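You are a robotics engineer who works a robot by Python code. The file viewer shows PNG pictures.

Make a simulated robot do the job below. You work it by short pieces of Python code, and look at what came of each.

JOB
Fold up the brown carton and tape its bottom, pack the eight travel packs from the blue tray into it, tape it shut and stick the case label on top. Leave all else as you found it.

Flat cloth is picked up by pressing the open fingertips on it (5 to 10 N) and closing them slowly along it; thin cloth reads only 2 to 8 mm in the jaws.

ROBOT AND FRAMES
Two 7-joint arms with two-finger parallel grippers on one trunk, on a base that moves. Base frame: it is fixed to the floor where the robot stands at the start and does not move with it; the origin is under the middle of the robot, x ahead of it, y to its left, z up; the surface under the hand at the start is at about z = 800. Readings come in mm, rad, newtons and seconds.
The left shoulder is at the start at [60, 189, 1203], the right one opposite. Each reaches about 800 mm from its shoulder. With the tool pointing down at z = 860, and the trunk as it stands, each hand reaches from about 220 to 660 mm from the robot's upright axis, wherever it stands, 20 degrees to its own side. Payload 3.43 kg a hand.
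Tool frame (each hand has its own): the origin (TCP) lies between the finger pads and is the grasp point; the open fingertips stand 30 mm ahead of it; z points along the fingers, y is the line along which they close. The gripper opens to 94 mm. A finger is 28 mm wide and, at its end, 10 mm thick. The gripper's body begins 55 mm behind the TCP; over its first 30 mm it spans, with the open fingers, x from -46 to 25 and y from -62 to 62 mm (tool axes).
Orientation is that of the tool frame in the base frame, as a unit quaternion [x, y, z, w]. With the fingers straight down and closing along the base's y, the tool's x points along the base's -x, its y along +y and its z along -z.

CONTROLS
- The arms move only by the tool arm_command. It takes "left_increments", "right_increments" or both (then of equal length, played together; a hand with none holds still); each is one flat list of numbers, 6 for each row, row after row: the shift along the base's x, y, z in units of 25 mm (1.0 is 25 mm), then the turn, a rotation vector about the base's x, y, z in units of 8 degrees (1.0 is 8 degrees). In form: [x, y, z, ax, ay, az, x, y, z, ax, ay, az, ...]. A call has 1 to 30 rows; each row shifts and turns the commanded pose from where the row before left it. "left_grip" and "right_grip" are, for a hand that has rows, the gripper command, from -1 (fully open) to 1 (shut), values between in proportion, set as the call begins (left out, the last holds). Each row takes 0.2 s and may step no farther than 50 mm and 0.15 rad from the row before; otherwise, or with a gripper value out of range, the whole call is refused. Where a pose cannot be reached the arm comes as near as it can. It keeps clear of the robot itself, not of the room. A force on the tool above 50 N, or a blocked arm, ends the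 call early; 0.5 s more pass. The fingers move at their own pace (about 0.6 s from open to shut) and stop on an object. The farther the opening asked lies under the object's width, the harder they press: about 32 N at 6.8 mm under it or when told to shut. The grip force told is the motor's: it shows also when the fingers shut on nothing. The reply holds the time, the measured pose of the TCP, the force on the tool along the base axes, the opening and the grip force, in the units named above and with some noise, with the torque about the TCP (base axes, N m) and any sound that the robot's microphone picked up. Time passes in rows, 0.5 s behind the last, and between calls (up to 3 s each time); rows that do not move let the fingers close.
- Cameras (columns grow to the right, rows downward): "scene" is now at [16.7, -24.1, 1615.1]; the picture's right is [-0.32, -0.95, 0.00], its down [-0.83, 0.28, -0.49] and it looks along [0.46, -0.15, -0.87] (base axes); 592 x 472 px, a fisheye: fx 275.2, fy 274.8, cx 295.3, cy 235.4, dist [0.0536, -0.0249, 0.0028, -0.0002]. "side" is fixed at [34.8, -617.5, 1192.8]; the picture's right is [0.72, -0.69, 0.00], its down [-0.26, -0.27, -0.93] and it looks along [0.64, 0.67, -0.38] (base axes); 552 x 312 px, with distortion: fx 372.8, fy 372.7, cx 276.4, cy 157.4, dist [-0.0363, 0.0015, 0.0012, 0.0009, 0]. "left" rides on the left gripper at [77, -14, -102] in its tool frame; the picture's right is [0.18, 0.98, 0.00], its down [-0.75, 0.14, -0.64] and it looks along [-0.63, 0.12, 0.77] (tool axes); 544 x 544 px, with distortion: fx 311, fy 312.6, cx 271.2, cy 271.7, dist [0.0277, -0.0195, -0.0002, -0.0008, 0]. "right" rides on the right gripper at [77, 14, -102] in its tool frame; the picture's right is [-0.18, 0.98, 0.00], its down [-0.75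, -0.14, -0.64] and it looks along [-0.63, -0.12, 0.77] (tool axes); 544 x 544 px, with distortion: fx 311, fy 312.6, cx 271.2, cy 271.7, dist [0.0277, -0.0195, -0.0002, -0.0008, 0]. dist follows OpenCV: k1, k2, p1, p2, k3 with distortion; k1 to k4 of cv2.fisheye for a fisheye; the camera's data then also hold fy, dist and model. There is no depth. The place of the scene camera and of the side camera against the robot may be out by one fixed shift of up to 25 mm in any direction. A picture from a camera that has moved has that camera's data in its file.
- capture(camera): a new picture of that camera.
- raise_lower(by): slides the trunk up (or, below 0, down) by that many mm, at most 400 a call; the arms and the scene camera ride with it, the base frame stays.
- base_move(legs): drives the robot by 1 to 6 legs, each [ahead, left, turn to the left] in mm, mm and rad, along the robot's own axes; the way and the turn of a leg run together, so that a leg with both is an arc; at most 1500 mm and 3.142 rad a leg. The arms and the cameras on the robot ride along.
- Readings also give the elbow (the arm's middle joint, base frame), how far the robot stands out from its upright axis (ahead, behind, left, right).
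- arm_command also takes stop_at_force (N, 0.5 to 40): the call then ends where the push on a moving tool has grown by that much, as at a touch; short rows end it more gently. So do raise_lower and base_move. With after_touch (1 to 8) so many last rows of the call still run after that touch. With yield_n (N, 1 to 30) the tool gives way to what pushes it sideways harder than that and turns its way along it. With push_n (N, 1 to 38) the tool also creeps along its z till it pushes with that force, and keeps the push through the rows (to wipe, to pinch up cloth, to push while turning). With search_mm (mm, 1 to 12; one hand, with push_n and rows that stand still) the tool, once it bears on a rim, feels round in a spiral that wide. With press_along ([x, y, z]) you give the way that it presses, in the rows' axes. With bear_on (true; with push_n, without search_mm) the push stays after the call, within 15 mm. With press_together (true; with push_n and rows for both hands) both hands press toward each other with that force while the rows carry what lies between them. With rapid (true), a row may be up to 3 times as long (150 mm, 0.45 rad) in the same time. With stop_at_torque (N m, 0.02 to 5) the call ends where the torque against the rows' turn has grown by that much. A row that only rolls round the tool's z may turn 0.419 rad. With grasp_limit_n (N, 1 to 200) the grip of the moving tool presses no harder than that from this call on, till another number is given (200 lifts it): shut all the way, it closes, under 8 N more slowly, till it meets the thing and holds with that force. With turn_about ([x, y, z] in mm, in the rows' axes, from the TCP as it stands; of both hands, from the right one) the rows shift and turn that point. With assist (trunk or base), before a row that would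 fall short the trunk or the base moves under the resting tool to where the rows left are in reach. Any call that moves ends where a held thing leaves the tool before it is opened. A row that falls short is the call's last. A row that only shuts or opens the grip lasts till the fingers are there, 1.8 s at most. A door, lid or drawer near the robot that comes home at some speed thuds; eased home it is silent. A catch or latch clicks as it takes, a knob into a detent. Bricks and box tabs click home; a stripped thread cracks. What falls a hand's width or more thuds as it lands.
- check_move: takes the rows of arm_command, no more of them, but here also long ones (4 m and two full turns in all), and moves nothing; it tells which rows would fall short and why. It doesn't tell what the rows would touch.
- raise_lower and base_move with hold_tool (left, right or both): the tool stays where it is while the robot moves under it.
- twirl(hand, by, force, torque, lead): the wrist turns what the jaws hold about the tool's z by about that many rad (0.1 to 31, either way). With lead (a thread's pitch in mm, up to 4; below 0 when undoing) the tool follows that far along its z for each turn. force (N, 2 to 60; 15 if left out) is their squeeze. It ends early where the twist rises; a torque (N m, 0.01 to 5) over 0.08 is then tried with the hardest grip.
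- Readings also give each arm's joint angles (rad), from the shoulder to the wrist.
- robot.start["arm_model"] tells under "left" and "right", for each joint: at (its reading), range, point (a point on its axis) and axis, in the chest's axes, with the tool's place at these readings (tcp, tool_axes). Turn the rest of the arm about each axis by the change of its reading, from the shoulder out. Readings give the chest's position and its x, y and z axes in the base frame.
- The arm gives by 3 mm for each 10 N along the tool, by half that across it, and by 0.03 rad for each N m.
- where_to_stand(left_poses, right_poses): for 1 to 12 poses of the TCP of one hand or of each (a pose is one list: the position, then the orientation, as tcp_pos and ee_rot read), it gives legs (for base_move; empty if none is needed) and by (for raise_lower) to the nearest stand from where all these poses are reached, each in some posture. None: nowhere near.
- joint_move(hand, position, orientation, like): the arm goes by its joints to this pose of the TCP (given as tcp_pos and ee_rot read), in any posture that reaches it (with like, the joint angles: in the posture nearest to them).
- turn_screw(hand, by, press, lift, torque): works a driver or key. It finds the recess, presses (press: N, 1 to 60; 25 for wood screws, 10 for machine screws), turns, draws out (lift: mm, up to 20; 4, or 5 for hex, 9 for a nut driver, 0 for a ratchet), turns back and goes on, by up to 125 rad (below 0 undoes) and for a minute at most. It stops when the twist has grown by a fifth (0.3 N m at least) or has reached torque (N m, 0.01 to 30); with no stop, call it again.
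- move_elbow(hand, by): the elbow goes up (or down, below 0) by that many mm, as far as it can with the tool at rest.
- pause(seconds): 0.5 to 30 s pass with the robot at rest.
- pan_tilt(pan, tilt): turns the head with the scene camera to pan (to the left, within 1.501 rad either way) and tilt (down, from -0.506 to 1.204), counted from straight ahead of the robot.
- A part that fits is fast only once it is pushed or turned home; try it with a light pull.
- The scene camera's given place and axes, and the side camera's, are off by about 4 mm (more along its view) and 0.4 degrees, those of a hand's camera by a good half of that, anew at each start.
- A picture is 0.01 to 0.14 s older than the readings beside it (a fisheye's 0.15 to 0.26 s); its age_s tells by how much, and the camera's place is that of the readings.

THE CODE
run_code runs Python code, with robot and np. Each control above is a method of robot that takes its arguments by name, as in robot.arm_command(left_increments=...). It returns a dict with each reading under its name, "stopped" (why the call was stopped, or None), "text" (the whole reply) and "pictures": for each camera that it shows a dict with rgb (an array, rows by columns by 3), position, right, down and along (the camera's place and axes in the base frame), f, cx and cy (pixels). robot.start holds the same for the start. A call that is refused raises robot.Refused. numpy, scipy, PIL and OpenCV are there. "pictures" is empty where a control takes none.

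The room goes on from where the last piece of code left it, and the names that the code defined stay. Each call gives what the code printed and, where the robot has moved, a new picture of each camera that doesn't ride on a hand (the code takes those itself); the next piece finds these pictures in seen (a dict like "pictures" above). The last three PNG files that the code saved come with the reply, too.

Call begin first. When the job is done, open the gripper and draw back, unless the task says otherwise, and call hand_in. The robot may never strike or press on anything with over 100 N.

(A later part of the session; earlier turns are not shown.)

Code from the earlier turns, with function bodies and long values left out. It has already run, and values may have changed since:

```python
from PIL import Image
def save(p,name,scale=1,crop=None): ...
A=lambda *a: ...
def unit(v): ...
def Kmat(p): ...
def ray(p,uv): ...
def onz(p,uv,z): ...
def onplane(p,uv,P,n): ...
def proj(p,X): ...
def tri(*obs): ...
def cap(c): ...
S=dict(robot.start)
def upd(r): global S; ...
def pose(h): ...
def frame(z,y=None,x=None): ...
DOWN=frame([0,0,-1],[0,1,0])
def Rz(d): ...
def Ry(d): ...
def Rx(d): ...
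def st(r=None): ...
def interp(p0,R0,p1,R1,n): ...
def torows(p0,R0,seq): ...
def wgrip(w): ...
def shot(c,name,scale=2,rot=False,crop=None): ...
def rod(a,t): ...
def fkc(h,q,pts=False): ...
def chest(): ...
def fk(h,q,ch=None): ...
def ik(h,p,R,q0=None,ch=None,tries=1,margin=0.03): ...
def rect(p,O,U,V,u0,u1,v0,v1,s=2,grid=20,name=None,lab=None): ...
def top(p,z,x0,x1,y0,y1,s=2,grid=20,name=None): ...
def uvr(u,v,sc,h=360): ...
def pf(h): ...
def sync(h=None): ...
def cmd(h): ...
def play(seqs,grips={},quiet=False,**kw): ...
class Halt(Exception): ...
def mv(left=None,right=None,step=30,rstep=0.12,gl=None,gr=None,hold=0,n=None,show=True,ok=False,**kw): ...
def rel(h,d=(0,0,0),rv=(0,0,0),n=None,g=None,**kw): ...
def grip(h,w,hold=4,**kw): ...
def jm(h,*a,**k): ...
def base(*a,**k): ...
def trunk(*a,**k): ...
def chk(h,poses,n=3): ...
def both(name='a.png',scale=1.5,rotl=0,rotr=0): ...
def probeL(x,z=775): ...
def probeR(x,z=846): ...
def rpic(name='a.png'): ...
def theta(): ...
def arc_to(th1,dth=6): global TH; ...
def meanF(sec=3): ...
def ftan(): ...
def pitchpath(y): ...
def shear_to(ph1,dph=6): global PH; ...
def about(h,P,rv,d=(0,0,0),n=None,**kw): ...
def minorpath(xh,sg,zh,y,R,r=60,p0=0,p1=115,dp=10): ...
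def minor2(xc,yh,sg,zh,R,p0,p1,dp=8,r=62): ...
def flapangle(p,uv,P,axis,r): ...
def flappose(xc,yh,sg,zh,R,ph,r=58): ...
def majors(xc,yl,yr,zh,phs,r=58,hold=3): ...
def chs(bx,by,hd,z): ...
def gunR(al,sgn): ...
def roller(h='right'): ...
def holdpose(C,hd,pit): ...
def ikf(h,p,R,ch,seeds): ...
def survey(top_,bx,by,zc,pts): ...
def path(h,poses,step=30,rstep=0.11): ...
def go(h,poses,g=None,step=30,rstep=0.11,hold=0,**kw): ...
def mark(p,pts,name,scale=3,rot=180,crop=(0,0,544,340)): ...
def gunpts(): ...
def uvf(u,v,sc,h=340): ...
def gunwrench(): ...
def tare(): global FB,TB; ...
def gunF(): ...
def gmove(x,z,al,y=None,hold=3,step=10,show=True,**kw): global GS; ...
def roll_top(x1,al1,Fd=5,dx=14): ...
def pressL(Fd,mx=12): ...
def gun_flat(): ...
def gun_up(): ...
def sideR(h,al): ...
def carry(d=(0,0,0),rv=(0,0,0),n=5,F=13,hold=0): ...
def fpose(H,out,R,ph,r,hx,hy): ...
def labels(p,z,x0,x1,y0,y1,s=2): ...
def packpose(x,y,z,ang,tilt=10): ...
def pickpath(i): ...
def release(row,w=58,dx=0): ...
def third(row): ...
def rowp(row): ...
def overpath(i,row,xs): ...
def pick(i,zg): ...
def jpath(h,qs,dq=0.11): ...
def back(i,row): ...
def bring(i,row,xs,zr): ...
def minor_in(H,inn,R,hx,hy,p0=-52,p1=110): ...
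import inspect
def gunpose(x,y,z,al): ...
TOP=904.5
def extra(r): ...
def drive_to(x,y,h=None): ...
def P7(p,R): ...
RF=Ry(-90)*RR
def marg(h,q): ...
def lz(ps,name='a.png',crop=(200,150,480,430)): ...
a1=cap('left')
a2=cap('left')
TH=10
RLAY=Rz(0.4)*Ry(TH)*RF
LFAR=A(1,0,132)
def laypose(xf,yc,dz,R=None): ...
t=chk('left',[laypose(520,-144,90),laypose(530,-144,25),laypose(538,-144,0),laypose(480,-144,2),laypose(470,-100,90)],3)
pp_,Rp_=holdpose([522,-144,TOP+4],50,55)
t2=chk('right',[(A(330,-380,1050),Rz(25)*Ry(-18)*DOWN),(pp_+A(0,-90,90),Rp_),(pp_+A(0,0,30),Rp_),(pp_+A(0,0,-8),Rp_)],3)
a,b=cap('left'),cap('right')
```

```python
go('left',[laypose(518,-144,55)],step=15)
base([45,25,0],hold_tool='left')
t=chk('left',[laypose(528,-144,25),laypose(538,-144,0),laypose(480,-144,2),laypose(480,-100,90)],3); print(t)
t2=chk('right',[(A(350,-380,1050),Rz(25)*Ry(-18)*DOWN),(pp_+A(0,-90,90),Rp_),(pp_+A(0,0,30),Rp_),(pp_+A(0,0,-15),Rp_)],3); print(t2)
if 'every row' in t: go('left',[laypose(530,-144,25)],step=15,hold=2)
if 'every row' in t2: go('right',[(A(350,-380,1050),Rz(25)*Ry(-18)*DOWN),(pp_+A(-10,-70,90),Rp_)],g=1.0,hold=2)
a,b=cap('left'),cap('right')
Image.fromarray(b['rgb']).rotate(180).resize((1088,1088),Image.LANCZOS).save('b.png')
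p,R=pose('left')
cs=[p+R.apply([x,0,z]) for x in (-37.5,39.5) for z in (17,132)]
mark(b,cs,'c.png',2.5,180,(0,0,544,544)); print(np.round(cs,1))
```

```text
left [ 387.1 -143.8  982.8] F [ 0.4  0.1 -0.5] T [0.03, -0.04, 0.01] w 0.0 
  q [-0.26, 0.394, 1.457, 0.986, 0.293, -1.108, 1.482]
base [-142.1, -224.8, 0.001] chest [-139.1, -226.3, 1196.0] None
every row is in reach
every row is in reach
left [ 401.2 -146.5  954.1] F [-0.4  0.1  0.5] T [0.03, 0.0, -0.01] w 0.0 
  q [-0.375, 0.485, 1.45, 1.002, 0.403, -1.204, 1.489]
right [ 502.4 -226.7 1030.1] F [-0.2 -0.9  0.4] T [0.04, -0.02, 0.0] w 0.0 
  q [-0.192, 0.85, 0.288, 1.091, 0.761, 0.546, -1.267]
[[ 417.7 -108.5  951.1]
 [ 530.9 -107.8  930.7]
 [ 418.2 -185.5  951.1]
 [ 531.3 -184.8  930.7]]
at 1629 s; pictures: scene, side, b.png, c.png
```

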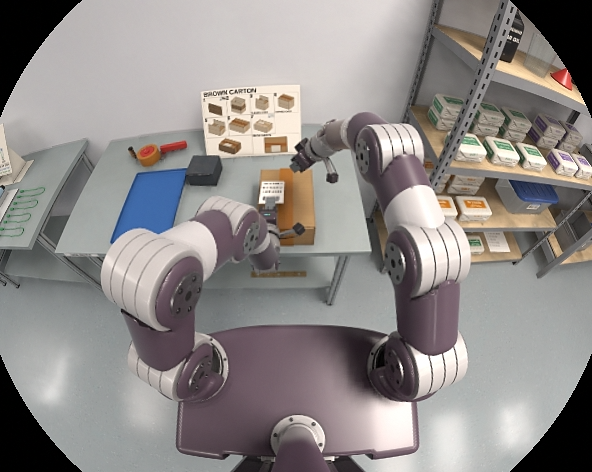

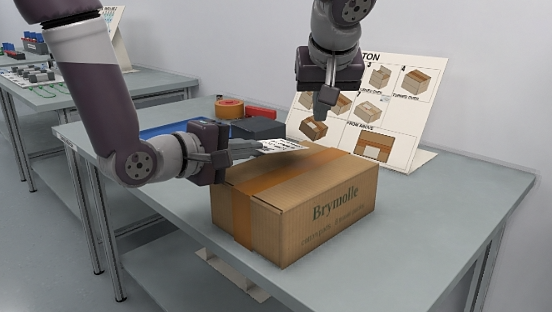

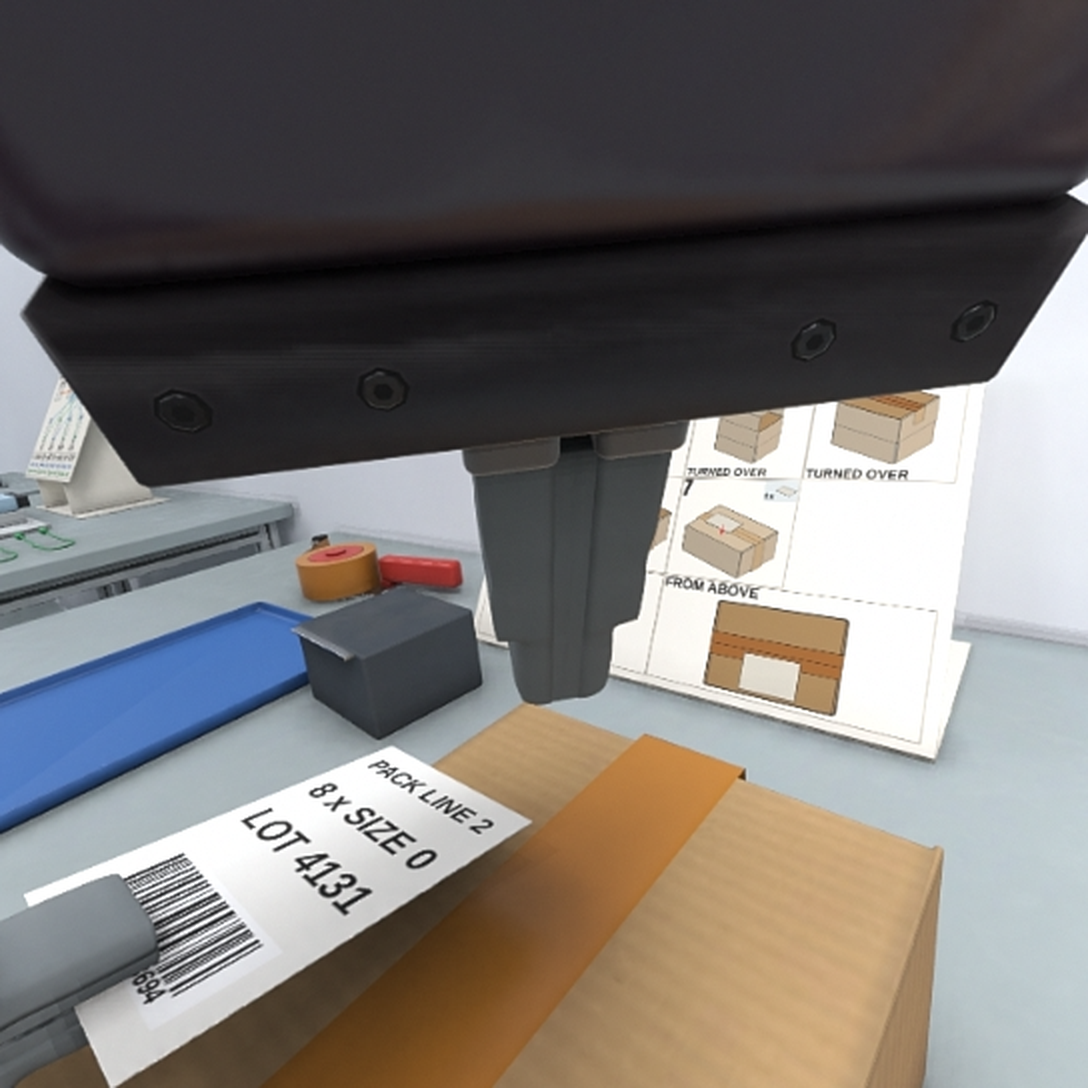

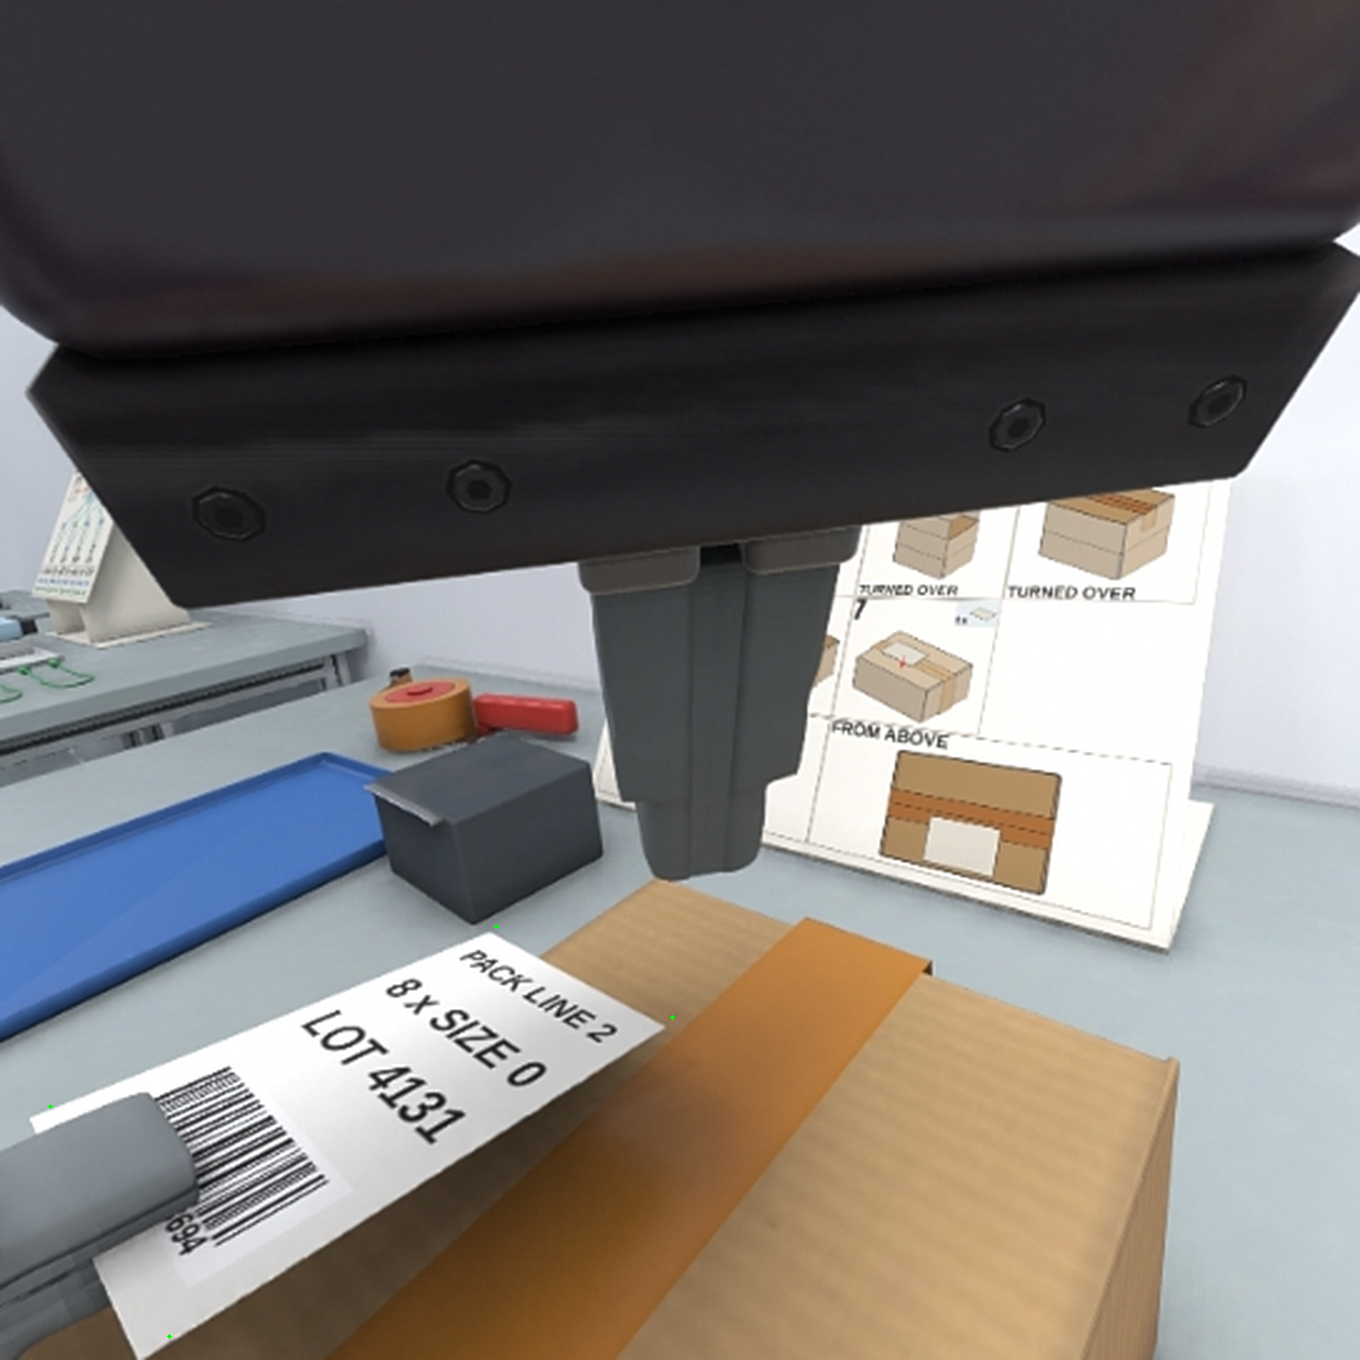

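```python
mv(left=laypose(536,-143.5,5),step=4,stop_at_force=3,hold=3)
a,b=cap('left'),cap('right')
top(b,904.5,400,640,-290,-70,4,10,'b.png')
p,R=pose('left')
for uv in ():pass
rect(b,p,-R.as_matrix()[:,0]*-1,R.as_matrix()[:,2],-60,60,0,150,5,10,'c.png',(1,1))
lz([a],'a.png',crop=(140,180,500,540)); print(p+R.apply(LFAR))
```

```text
left [ 409.  -143.2  933.1] err [3.  0.2 0.7] 0.2deg F [0.3, 0.0, 0.0] w 0.0 g 30.2
[ 538.9 -143.4  909.7]
at 1631 s; pictures: scene, side, b.png, c.png, a.png
```

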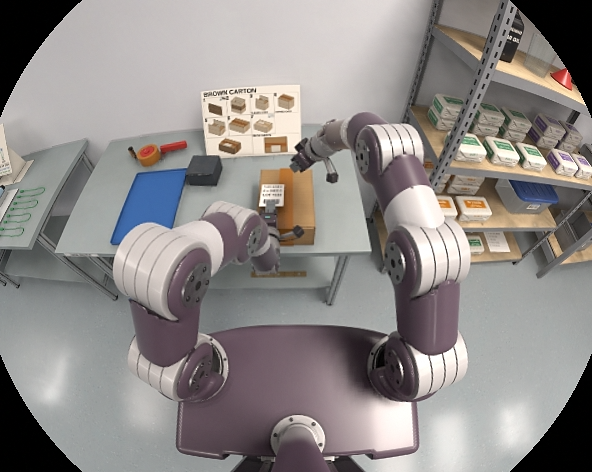

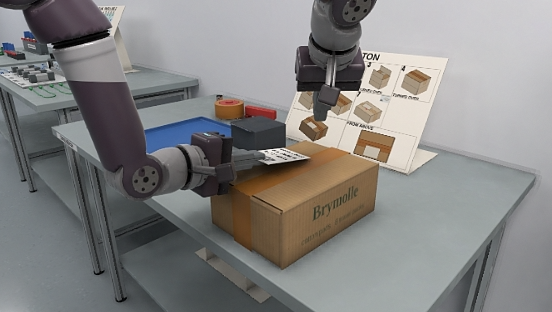

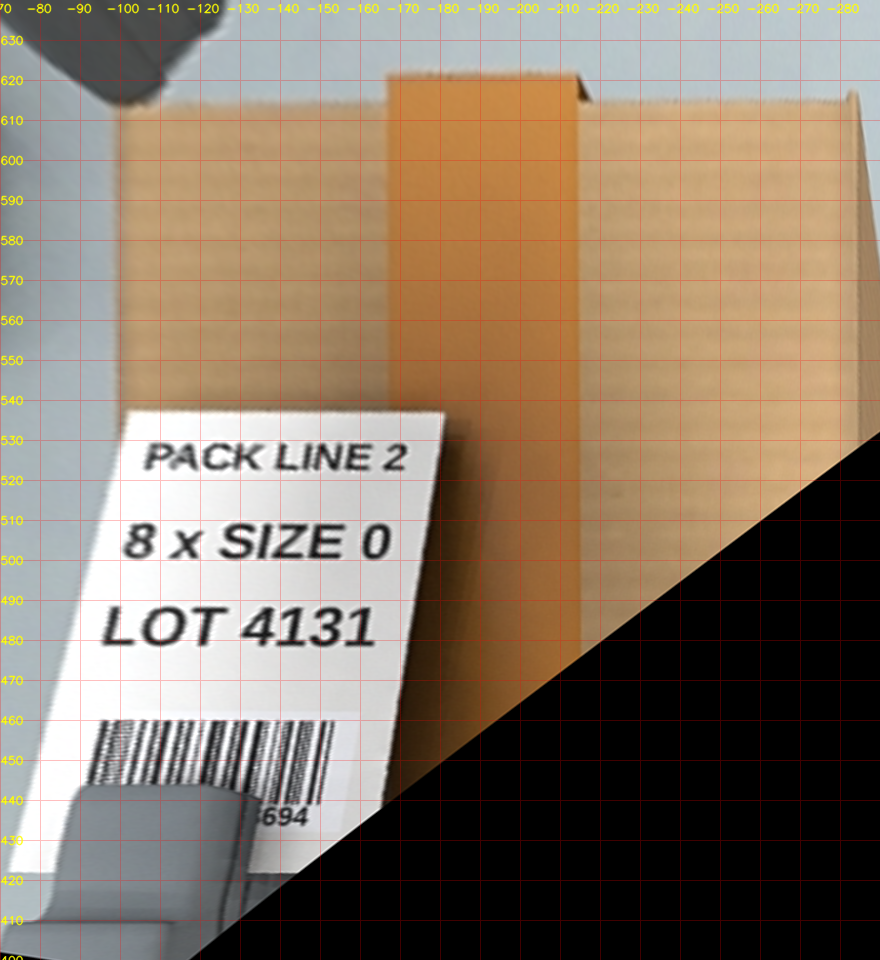

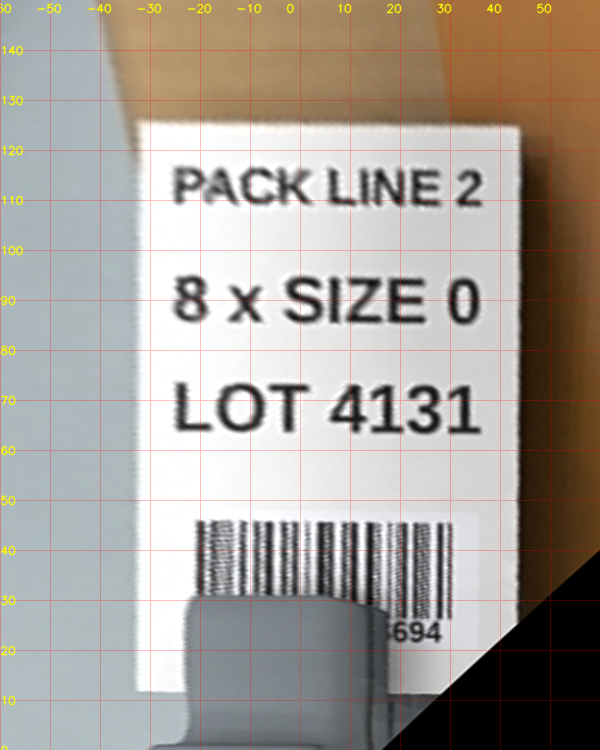

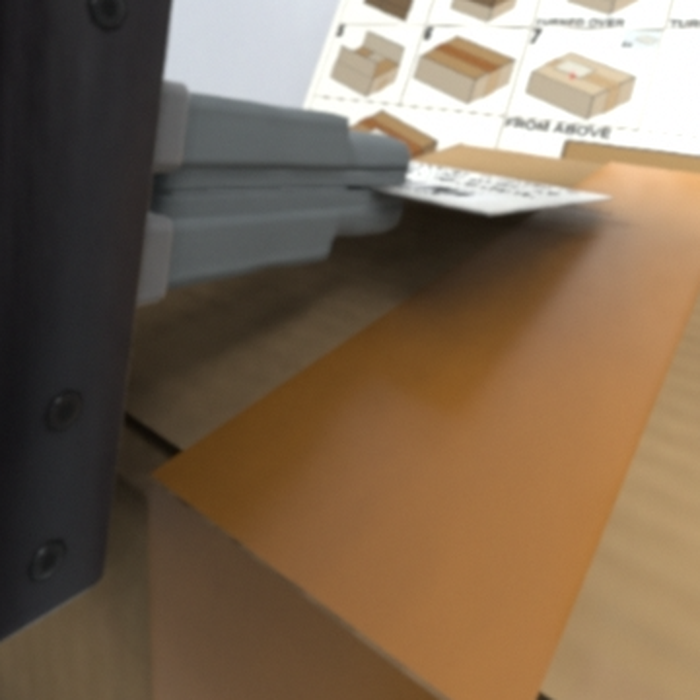

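```python
mv(left=laypose(536.5,-141.5,0.3),step=1.5,stop_at_force=3,hold=3)
p,R=pose('left'); print('far edge',p+R.apply([1,0,128]))
pp_,Rp_=holdpose([521,-146,TOP+3],50,55)
go('right',[(pp_+A(0,0,35),Rp_),(pp_+A(0,0,10),Rp_)],step=15,hold=3)
a,b=cap('left'),cap('right')
lz([a],'a.png',crop=(220,160,500,440))
Image.fromarray(b['rgb']).rotate(180).crop((60,200,460,500)).resize((1200,900),Image.LANCZOS).save('b.png')
```

```text
left [ 408.6 -142.3  927.2] err [ 2.1 -0.9 -0.5] 0.2deg F [-0.3, -0.5, 0.9] w 0.0 g 29.9
far edge [ 534.6 -142.5  904.5]
right [ 513.9 -158.   950.4] F [-0.1  0.6  0.7] T [-0.03, 0.04, -0.03] w 0.0 
  q [-0.314, 1.148, 0.223, 0.866, 0.721, 0.473, -1.134]
at 1635 s; pictures: scene, side, a.png, b.png
```

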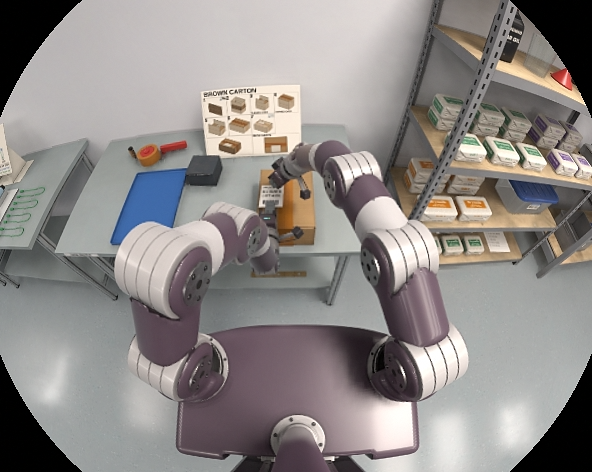

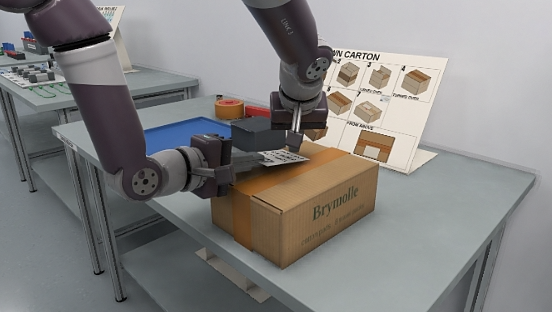

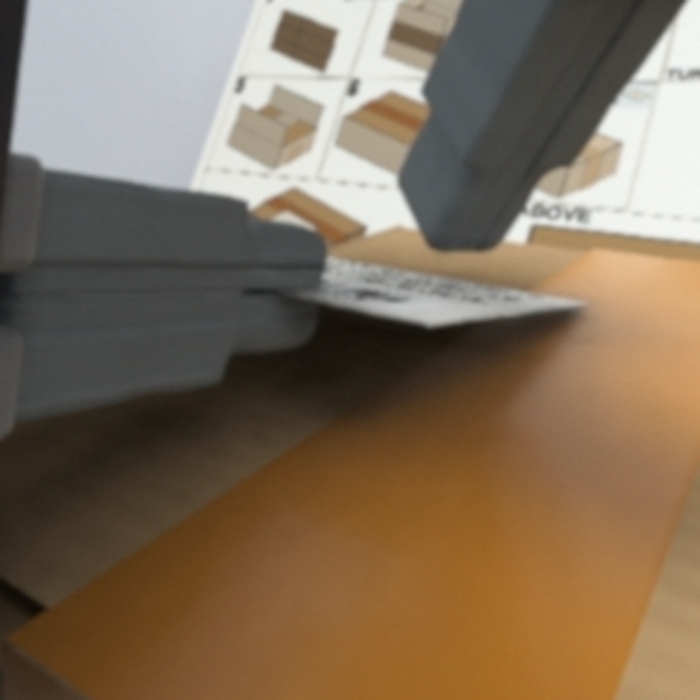

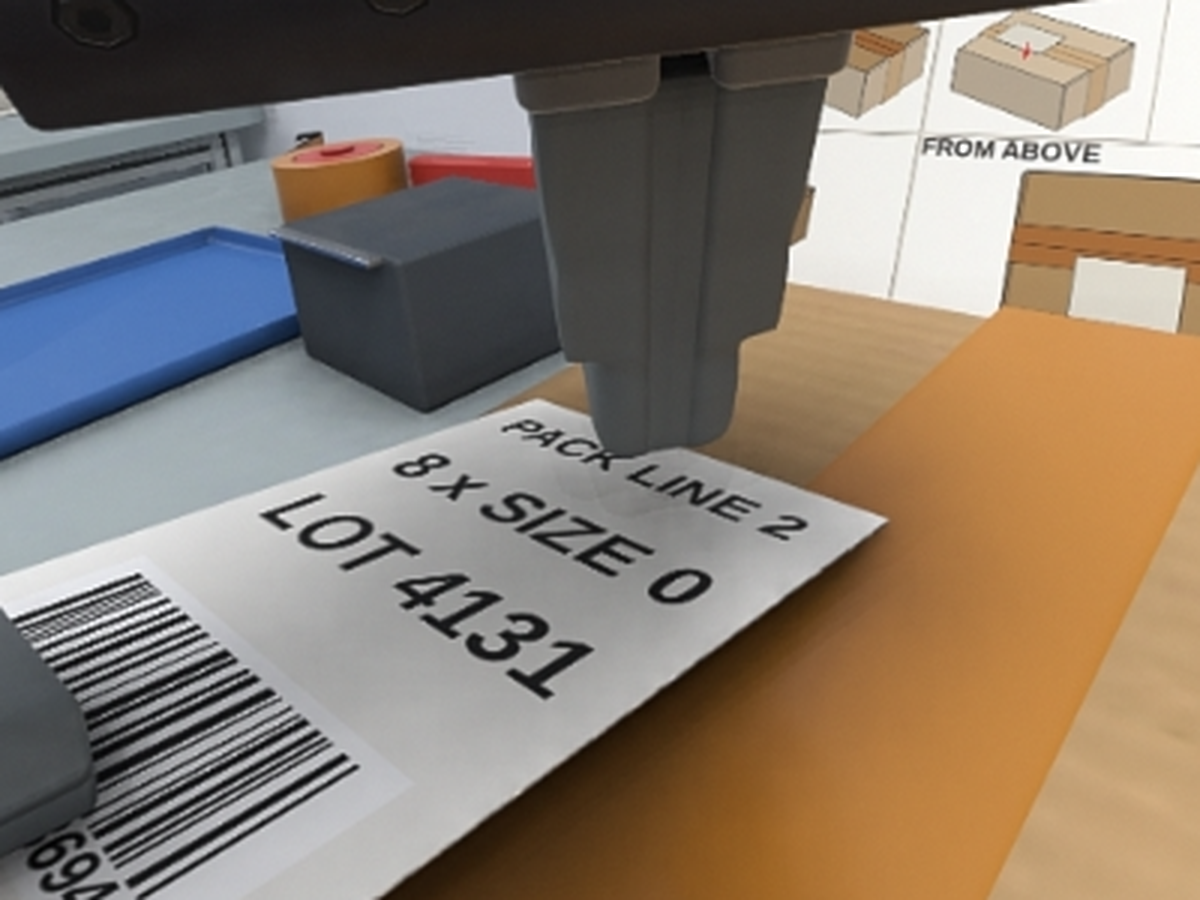

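```python
rel('right',(3,4,-5),hold=3)
f0=meanF('right') if 'h' in inspect.signature(meanF).parameters else None
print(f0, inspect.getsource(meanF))
for i in range(10):
    rel('right',(0,0,-1.3),hold=3)
    if S['right_contact_force'][2]>2.0: break
pf('left')
a,b=cap('left'),cap('right')
lz([a],'a.png',crop=(220,160,500,440))
Image.fromarray(b['rgb']).rotate(180).crop((60,200,460,500)).resize((1200,900),Image.LANCZOS).save('b.png')
```

```text
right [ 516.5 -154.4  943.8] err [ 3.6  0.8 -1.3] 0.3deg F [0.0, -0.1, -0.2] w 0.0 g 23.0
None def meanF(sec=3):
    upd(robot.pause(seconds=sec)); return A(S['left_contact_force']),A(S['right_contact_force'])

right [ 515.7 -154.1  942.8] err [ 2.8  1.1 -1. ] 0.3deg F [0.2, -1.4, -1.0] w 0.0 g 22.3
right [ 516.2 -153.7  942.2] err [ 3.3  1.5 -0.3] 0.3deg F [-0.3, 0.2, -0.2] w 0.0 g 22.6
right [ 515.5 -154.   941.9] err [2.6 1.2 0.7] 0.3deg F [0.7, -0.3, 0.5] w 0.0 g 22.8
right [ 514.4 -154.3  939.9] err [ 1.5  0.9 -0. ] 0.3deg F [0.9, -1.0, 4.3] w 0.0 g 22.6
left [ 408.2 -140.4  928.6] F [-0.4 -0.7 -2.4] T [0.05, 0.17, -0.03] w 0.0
at 1640 s; pictures: scene, side, a.png, b.png
```

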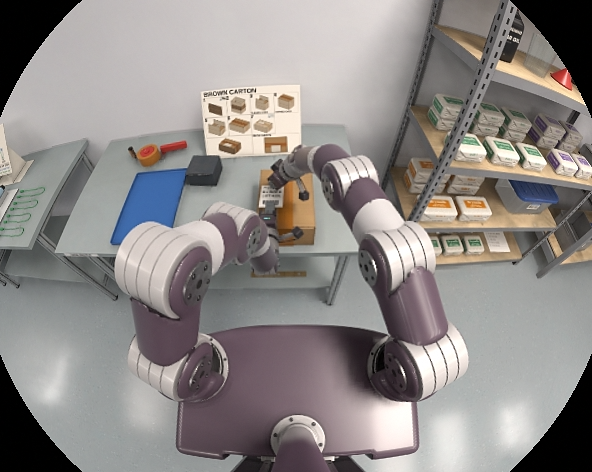

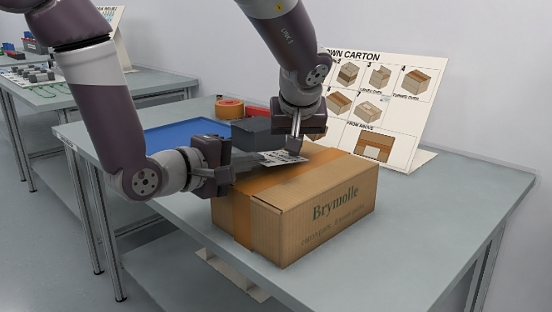

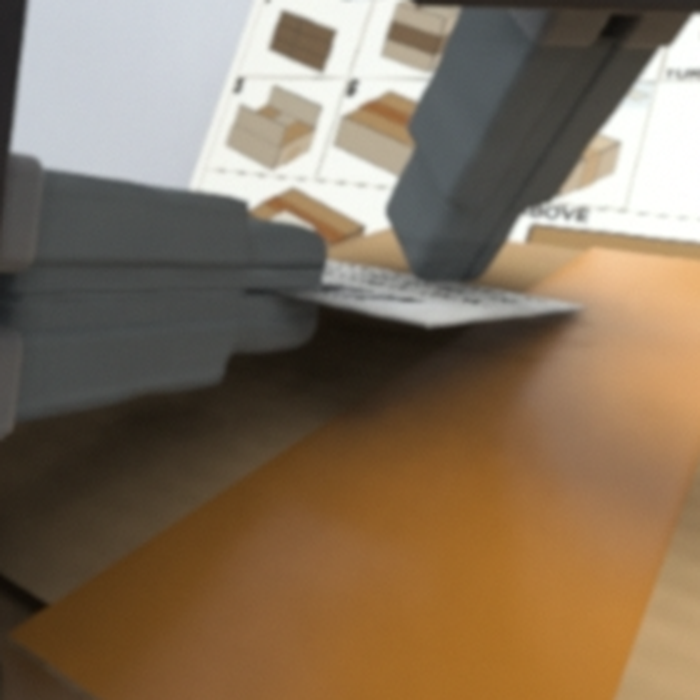

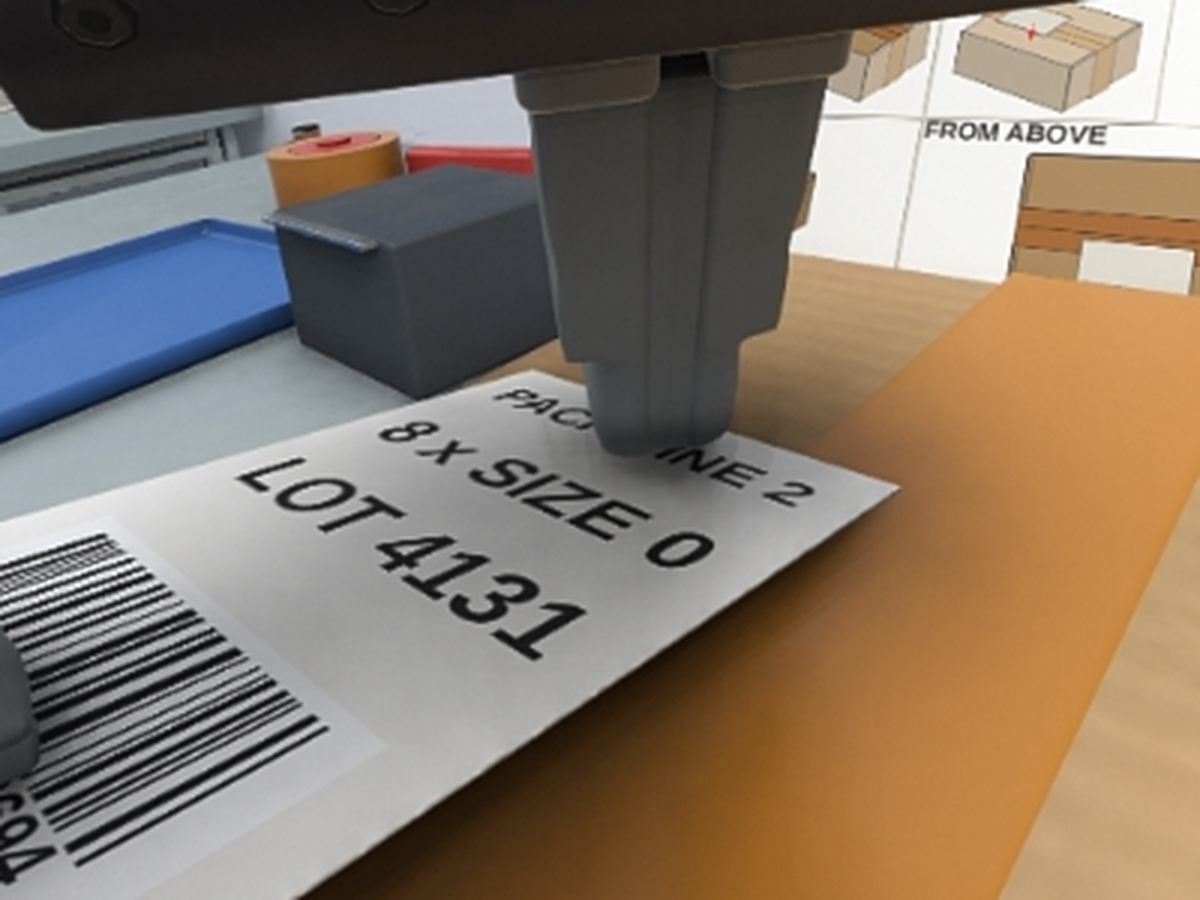

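```python
rel('left',(0,0,0.5),g=wgrip(7),hold=5); pf('right')
for i in range(4):
    if S['right_contact_force'][2]>2.0: break
    rel('right',(0,0,-1.0),hold=3)
a1=cap('left')
rel('left',(-8,0,0),step=3,hold=2); pf('right')
rel('left',(-30,0,0),step=6,hold=3); pf('right')
a,b=cap('left'),cap('right')
lz([a1,a],'a.png',crop=(220,160,500,440))
Image.fromarray(b['rgb']).rotate(180).crop((0,200,460,544)).resize((1200,900),Image.LANCZOS).save('b.png')
```

```text
left [ 408.2 -141.3  929.8] err [1.7 0.1 1.6] 0.4deg F [0.1, -0.1, -0.1] w 6.3 g 0.1
right [ 514.1 -154.3  939.7] F [-0.7 -0.1  2.9] T [0.02, -0.01, 0.0] w 0.0 
left [ 400.2 -142.7  929.3] err [ 1.7 -1.3  1.1] 0.4deg F [0.0, 0.8, -1.3] w 6.3 g 0.8
right [ 514.1 -154.3  939.5] F [ 0.3 -1.   2.8] T [0.0, 0.0, -0.01] w 0.0 
left [ 369.6 -141.   930.5] err [1.1 0.4 2.3] 0.4deg F [0.3, 0.7, 0.2] w 6.2 g 0.1
right [ 515.4 -153.1  939.8] F [ 0.6 -0.1  0.6] T [0.01, -0.04, 0.03] w 0.0
at 1645 s; pictures: scene, side, a.png, b.png
```

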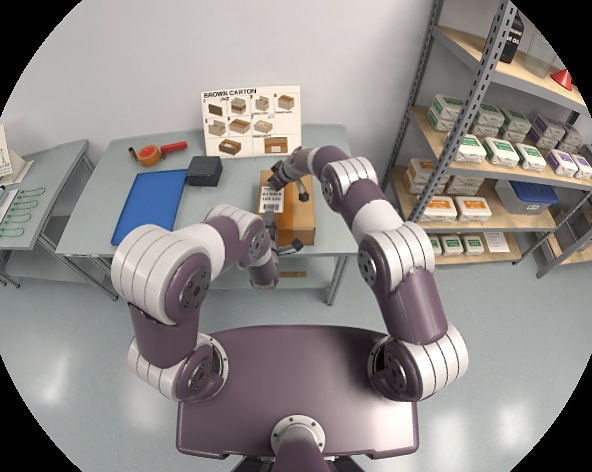

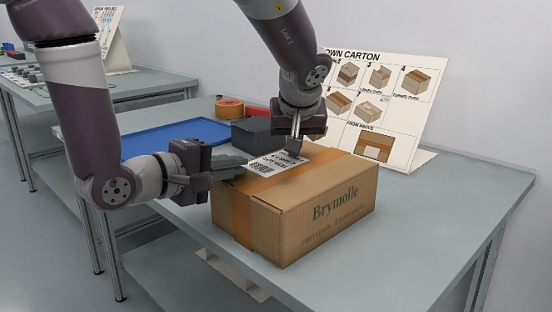

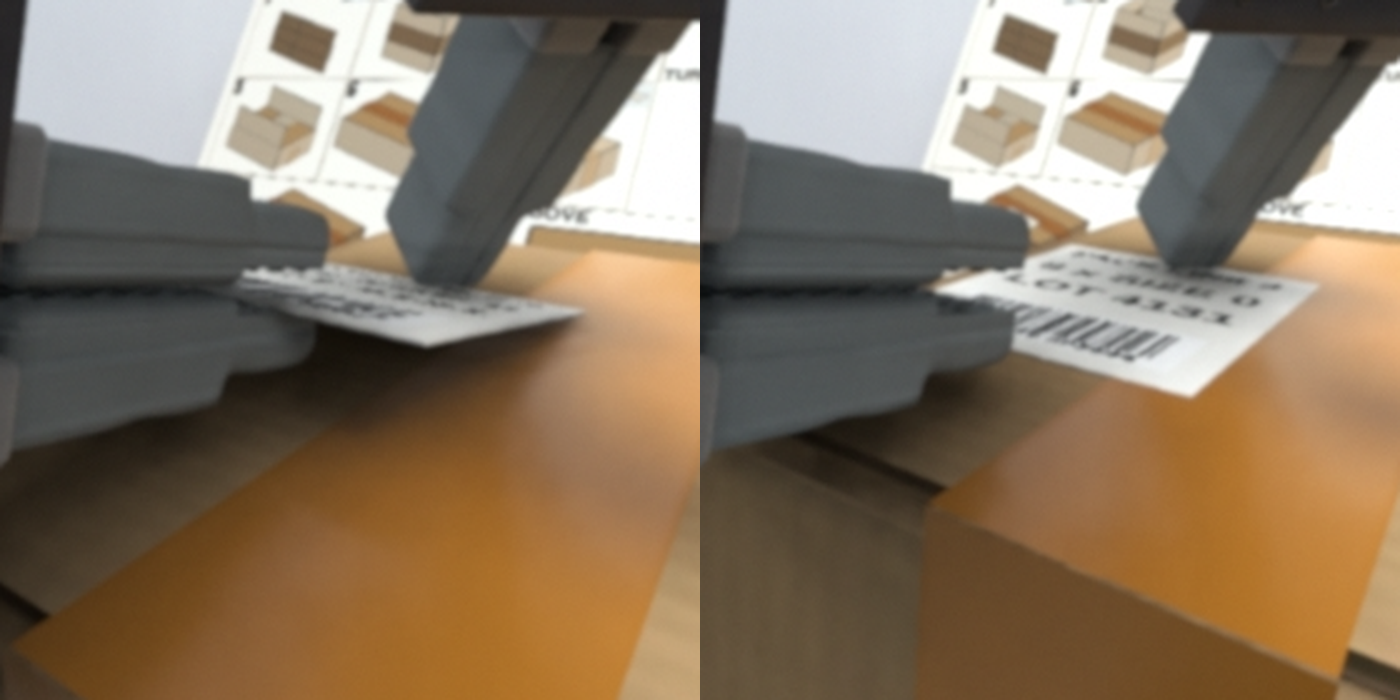

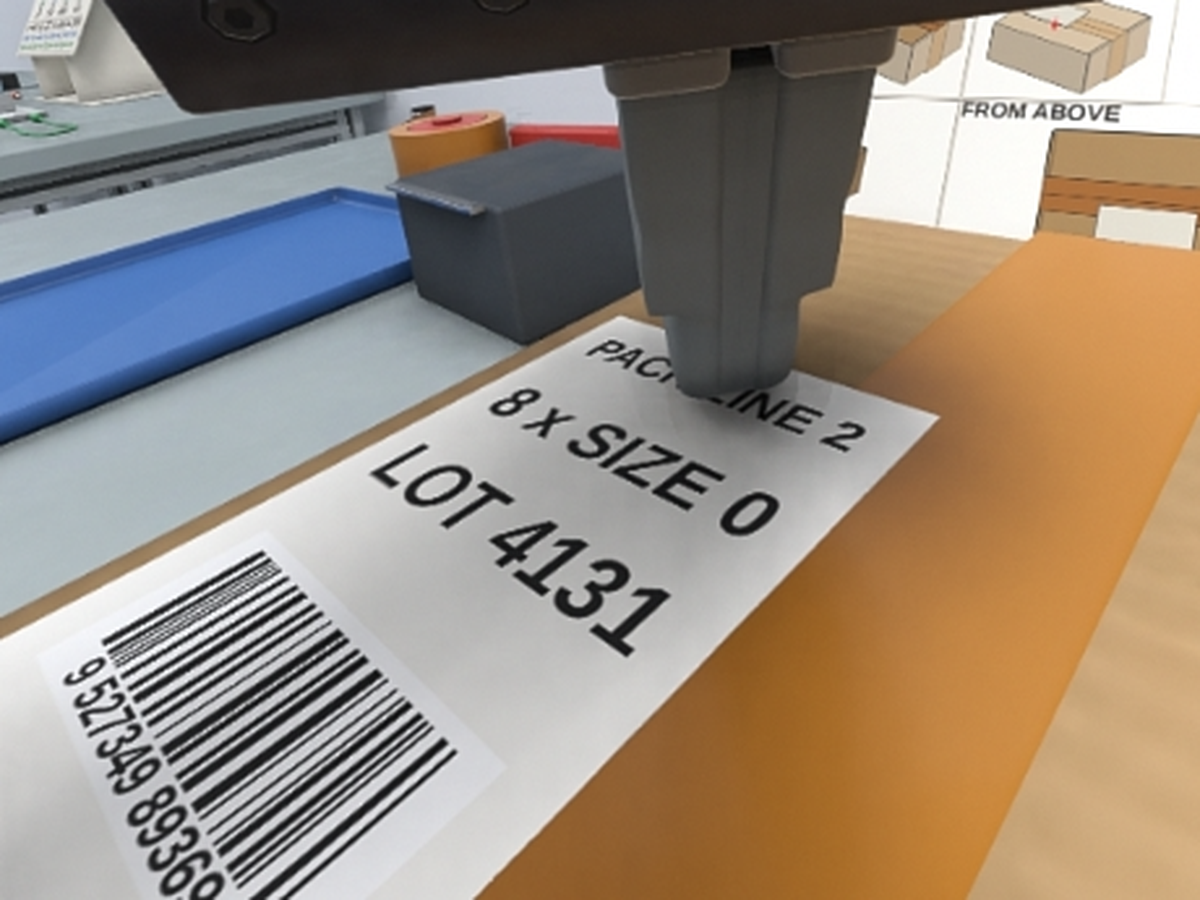

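```python
rel('right',(0,0,25),step=8,hold=1)
go('left',[(A(375,-120,990),RLAY),(A(420,20,1030),RLAY)],step=20)
go('right',[(pp_+A(-55,-50,85),Rp_)],hold=3)
b=cap('right'); top(b,905,340,640,-290,-80,3.5,10,'b.png')
```

```text
right [ 513.8 -154.3  963.5] err [ 0.9  0.9 -1.4] 0.2deg F [-0.3, -0.5, 0.2] w 0.0 g 22.4
left [ 421.9   21.5 1028.1] F [-0.3 -0.3 -0.2] T [0.0, 0.0, -0.04] w 6.2 
  q [0.188, 0.201, 1.4, 1.239, -0.204, -1.1, 1.628]
right [ 455.7 -208.  1022.8] F [ 0.4  0.1 -0.5] T [-0.01, 0.0, 0.0] w 0.0 
  q [-0.248, 0.667, 0.468, 1.216, 0.915, 0.433, -1.4]
at 1651 s; pictures: scene, side, b.png
```

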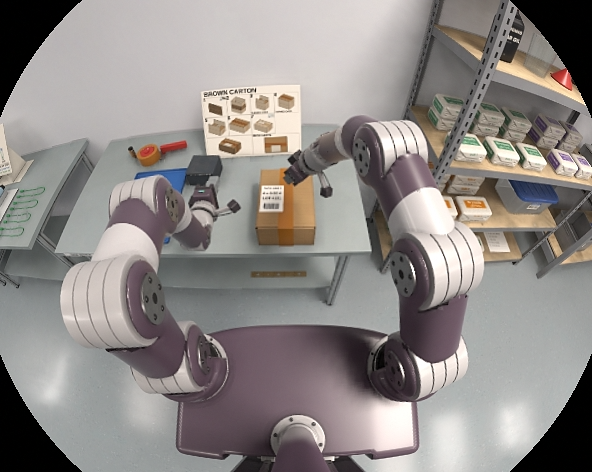

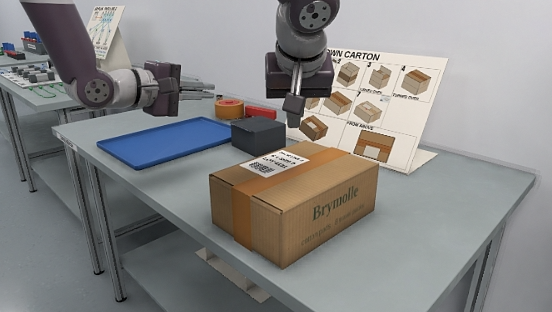

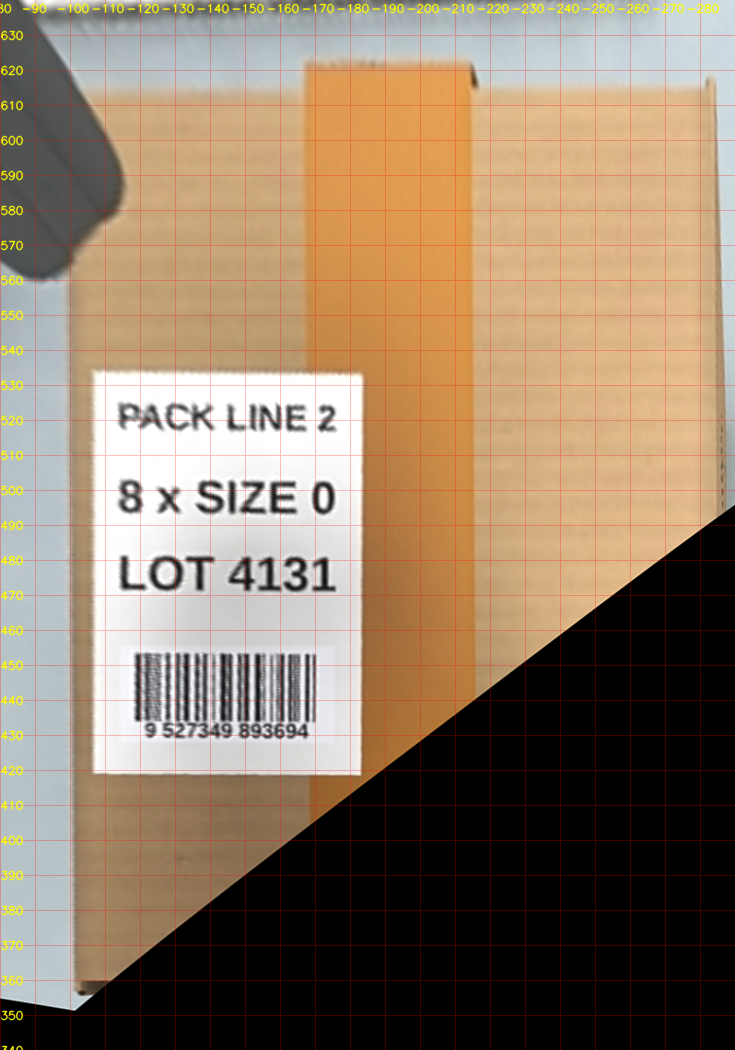

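```python
def dab(x,y,Fd=13,first=False):
    p,R=holdpose([x+7,y+9,TOP+1],50,55)
    mv(right=(p+A(0,0,12),R),step=20,hold=1,show=False)
    mv(right=(p+A(0,0,0),R),step=4,hold=2,show=False)
    for i in range(12):
        f=S['right_contact_force'][2]
        if f>Fd: break
        rel('right',(0,0,-1.5 if f>3 else -2),hold=3,show=False)
    rel('right',hold=4,show=False); pf('right')
    mv(right=(p+A(0,0,12),R),step=6,hold=1,show=False)
dab(476,-145,15)
for x,y in ((520,-145),(433,-145),(520,-120),(520,-169),(433,-169),(433,-120),(476,-120),(476,-169)):
    dab(x,y,12)
go('right',[(pp_+A(-55,-50,85),Rp_)],hold=3)
b=cap('right'); top(b,905,340,640,-290,-80,3.5,10,'b.png')
```

```text
right [ 474.2 -147.9  938.1] F [-2.7  2.6 16.5] T [0.16, 0.01, 0.0] w 0.0 
right [ 516.8 -146.9  936.8] F [-1.  -2.1 11.5] T [-0.02, 0.01, 0.01] w 0.0 
right [ 431.  -147.2  937.4] F [-0.8  0.  13.6] T [0.06, -0.01, -0.03] w 0.0 
right [ 518.7 -123.5  936.4] F [-3.9  1.1 14.2] T [0.13, 0.1, 0.01] w 0.0 
right [ 517.3 -172.7  936.3] F [-2.7 -1.4 13.4] T [0.01, 0.02, 0.0] w 0.0 
right [ 430.1 -171.3  937.1] F [-1.4 -1.9 14.8] T [0.03, 0.05, -0.01] w 0.0 
right [ 430.6 -123.1  936.8] F [-1.1 -1.  15.4] T [0.06, -0.01, 0.01] w 0.0 
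right [ 472.  -123.1  936.8] F [-3.  -2.  12.6] T [0.0, 0.06, 0.02] w 0.0 
right [ 472.6 -170.3  936.7] F [-4.4  2.6 13. ] T [0.11, 0.07, 0.04] w 0.0 
right [ 455.1 -208.7 1023.3] F [ 0.4 -0.9 -0.5] T [0.0, -0.01, -0.02] w 0.0 
  q [-0.246, 0.656, 0.513, 1.192, 0.934, 0.426, -1.422]
at 1727 s; pictures: scene, side, b.png
```

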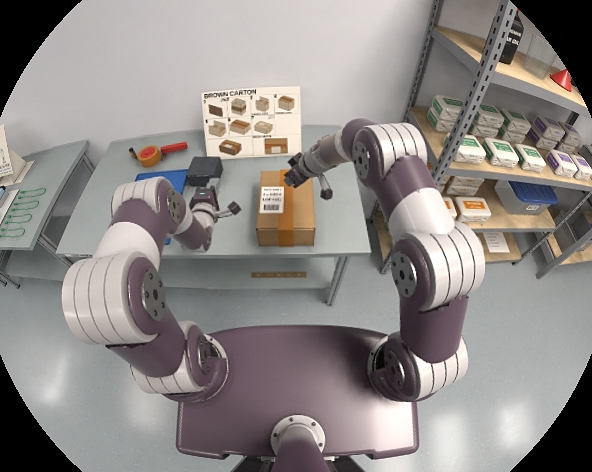

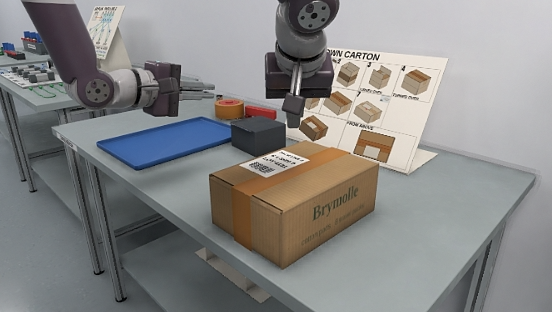

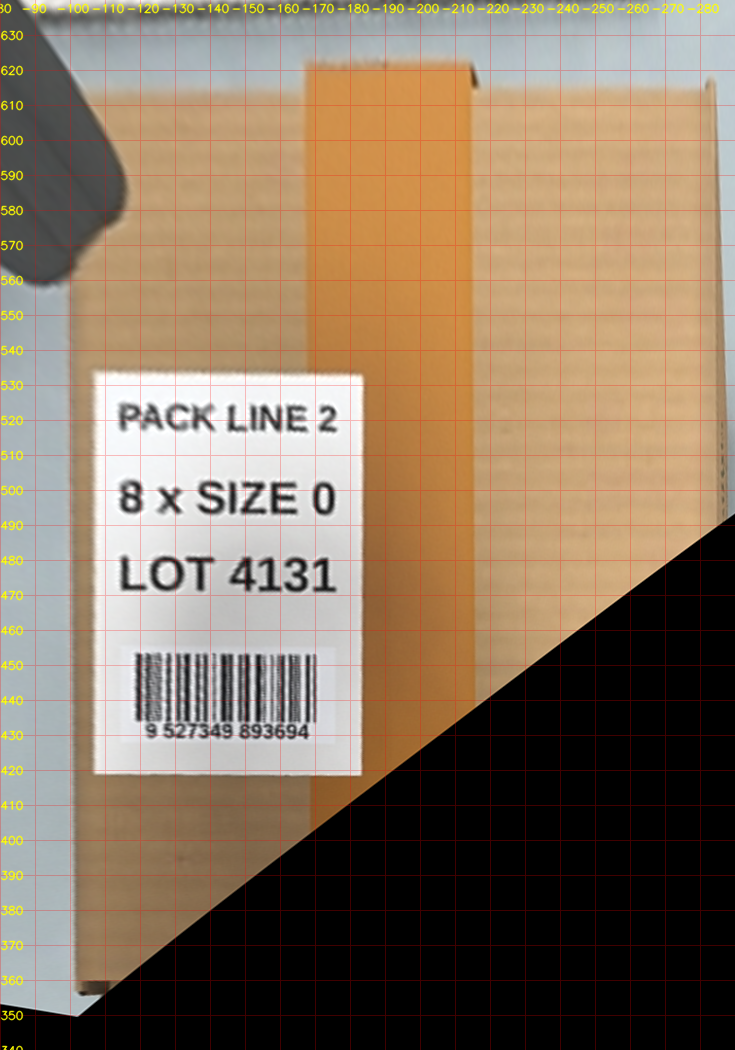

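```python
p,R=holdpose([470+7,-145+9,TOP+1],50,55)
mv(right=(p+A(0,0,12),R),step=20,hold=1,show=False)
mv(right=(p+A(0,0,2),R),step=4,hold=2,show=False)
for i in range(12):
    if S['right_contact_force'][2]>1.6: break
    rel('right',(0,0,-0.8),hold=3,show=False)
pf('right')
for i in range(4):
    f=S['right_contact_force'][2]
    rel('right',(3,0,np.clip((f-2)*0.4,-0.6,1)),hold=3)
rel('right',(0,0,15),step=6)
go('right',[(pp_+A(-55,-50,85),Rp_)],hold=3)
b=cap('right'); top(b,905,340,640,-290,-80,3.5,10,'b.png')
```

```text
right [ 467.3 -148.8  938. ] F [ 1.5 -1.5  2.4] T [0.0, -0.05, -0.01] w 0.0 
right [ 469.5 -148.3  938.4] err [ 0.6  0.9 -1.1] 0.4deg F [-1.4, 0.7, 0.8] w 0.0 g 22.6
right [ 471.5 -148.9  939. ] err [-0.4  0.3  0. ] 0.2deg F [0.0, 0.4, 3.2] w 0.0 g 22.4
right [ 474.2 -148.8  937.6] err [-0.7  0.4 -1.9] 0.3deg F [-0.9, -0.3, 0.7] w 0.0 g 23.3
right [ 477.2 -149.1  937.1] err [-0.7  0.1 -1.8] 0.3deg F [0.1, 0.8, -0.1] w 0.0 g 22.9
right [ 478.3 -147.7  952.6] err [ 0.4  1.5 -1.3] 0.4deg F [0.2, -0.9, 0.5] w 0.0 g 22.9
right [ 455.5 -209.7 1022.7] F [ 0.1 -0.8  0.7] T [-0.03, -0.02, 0.01] w 0.0 
  q [-0.248, 0.649, 0.536, 1.173, 0.929, 0.428, -1.415]
at 1737 s; pictures: scene, side, b.png
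```

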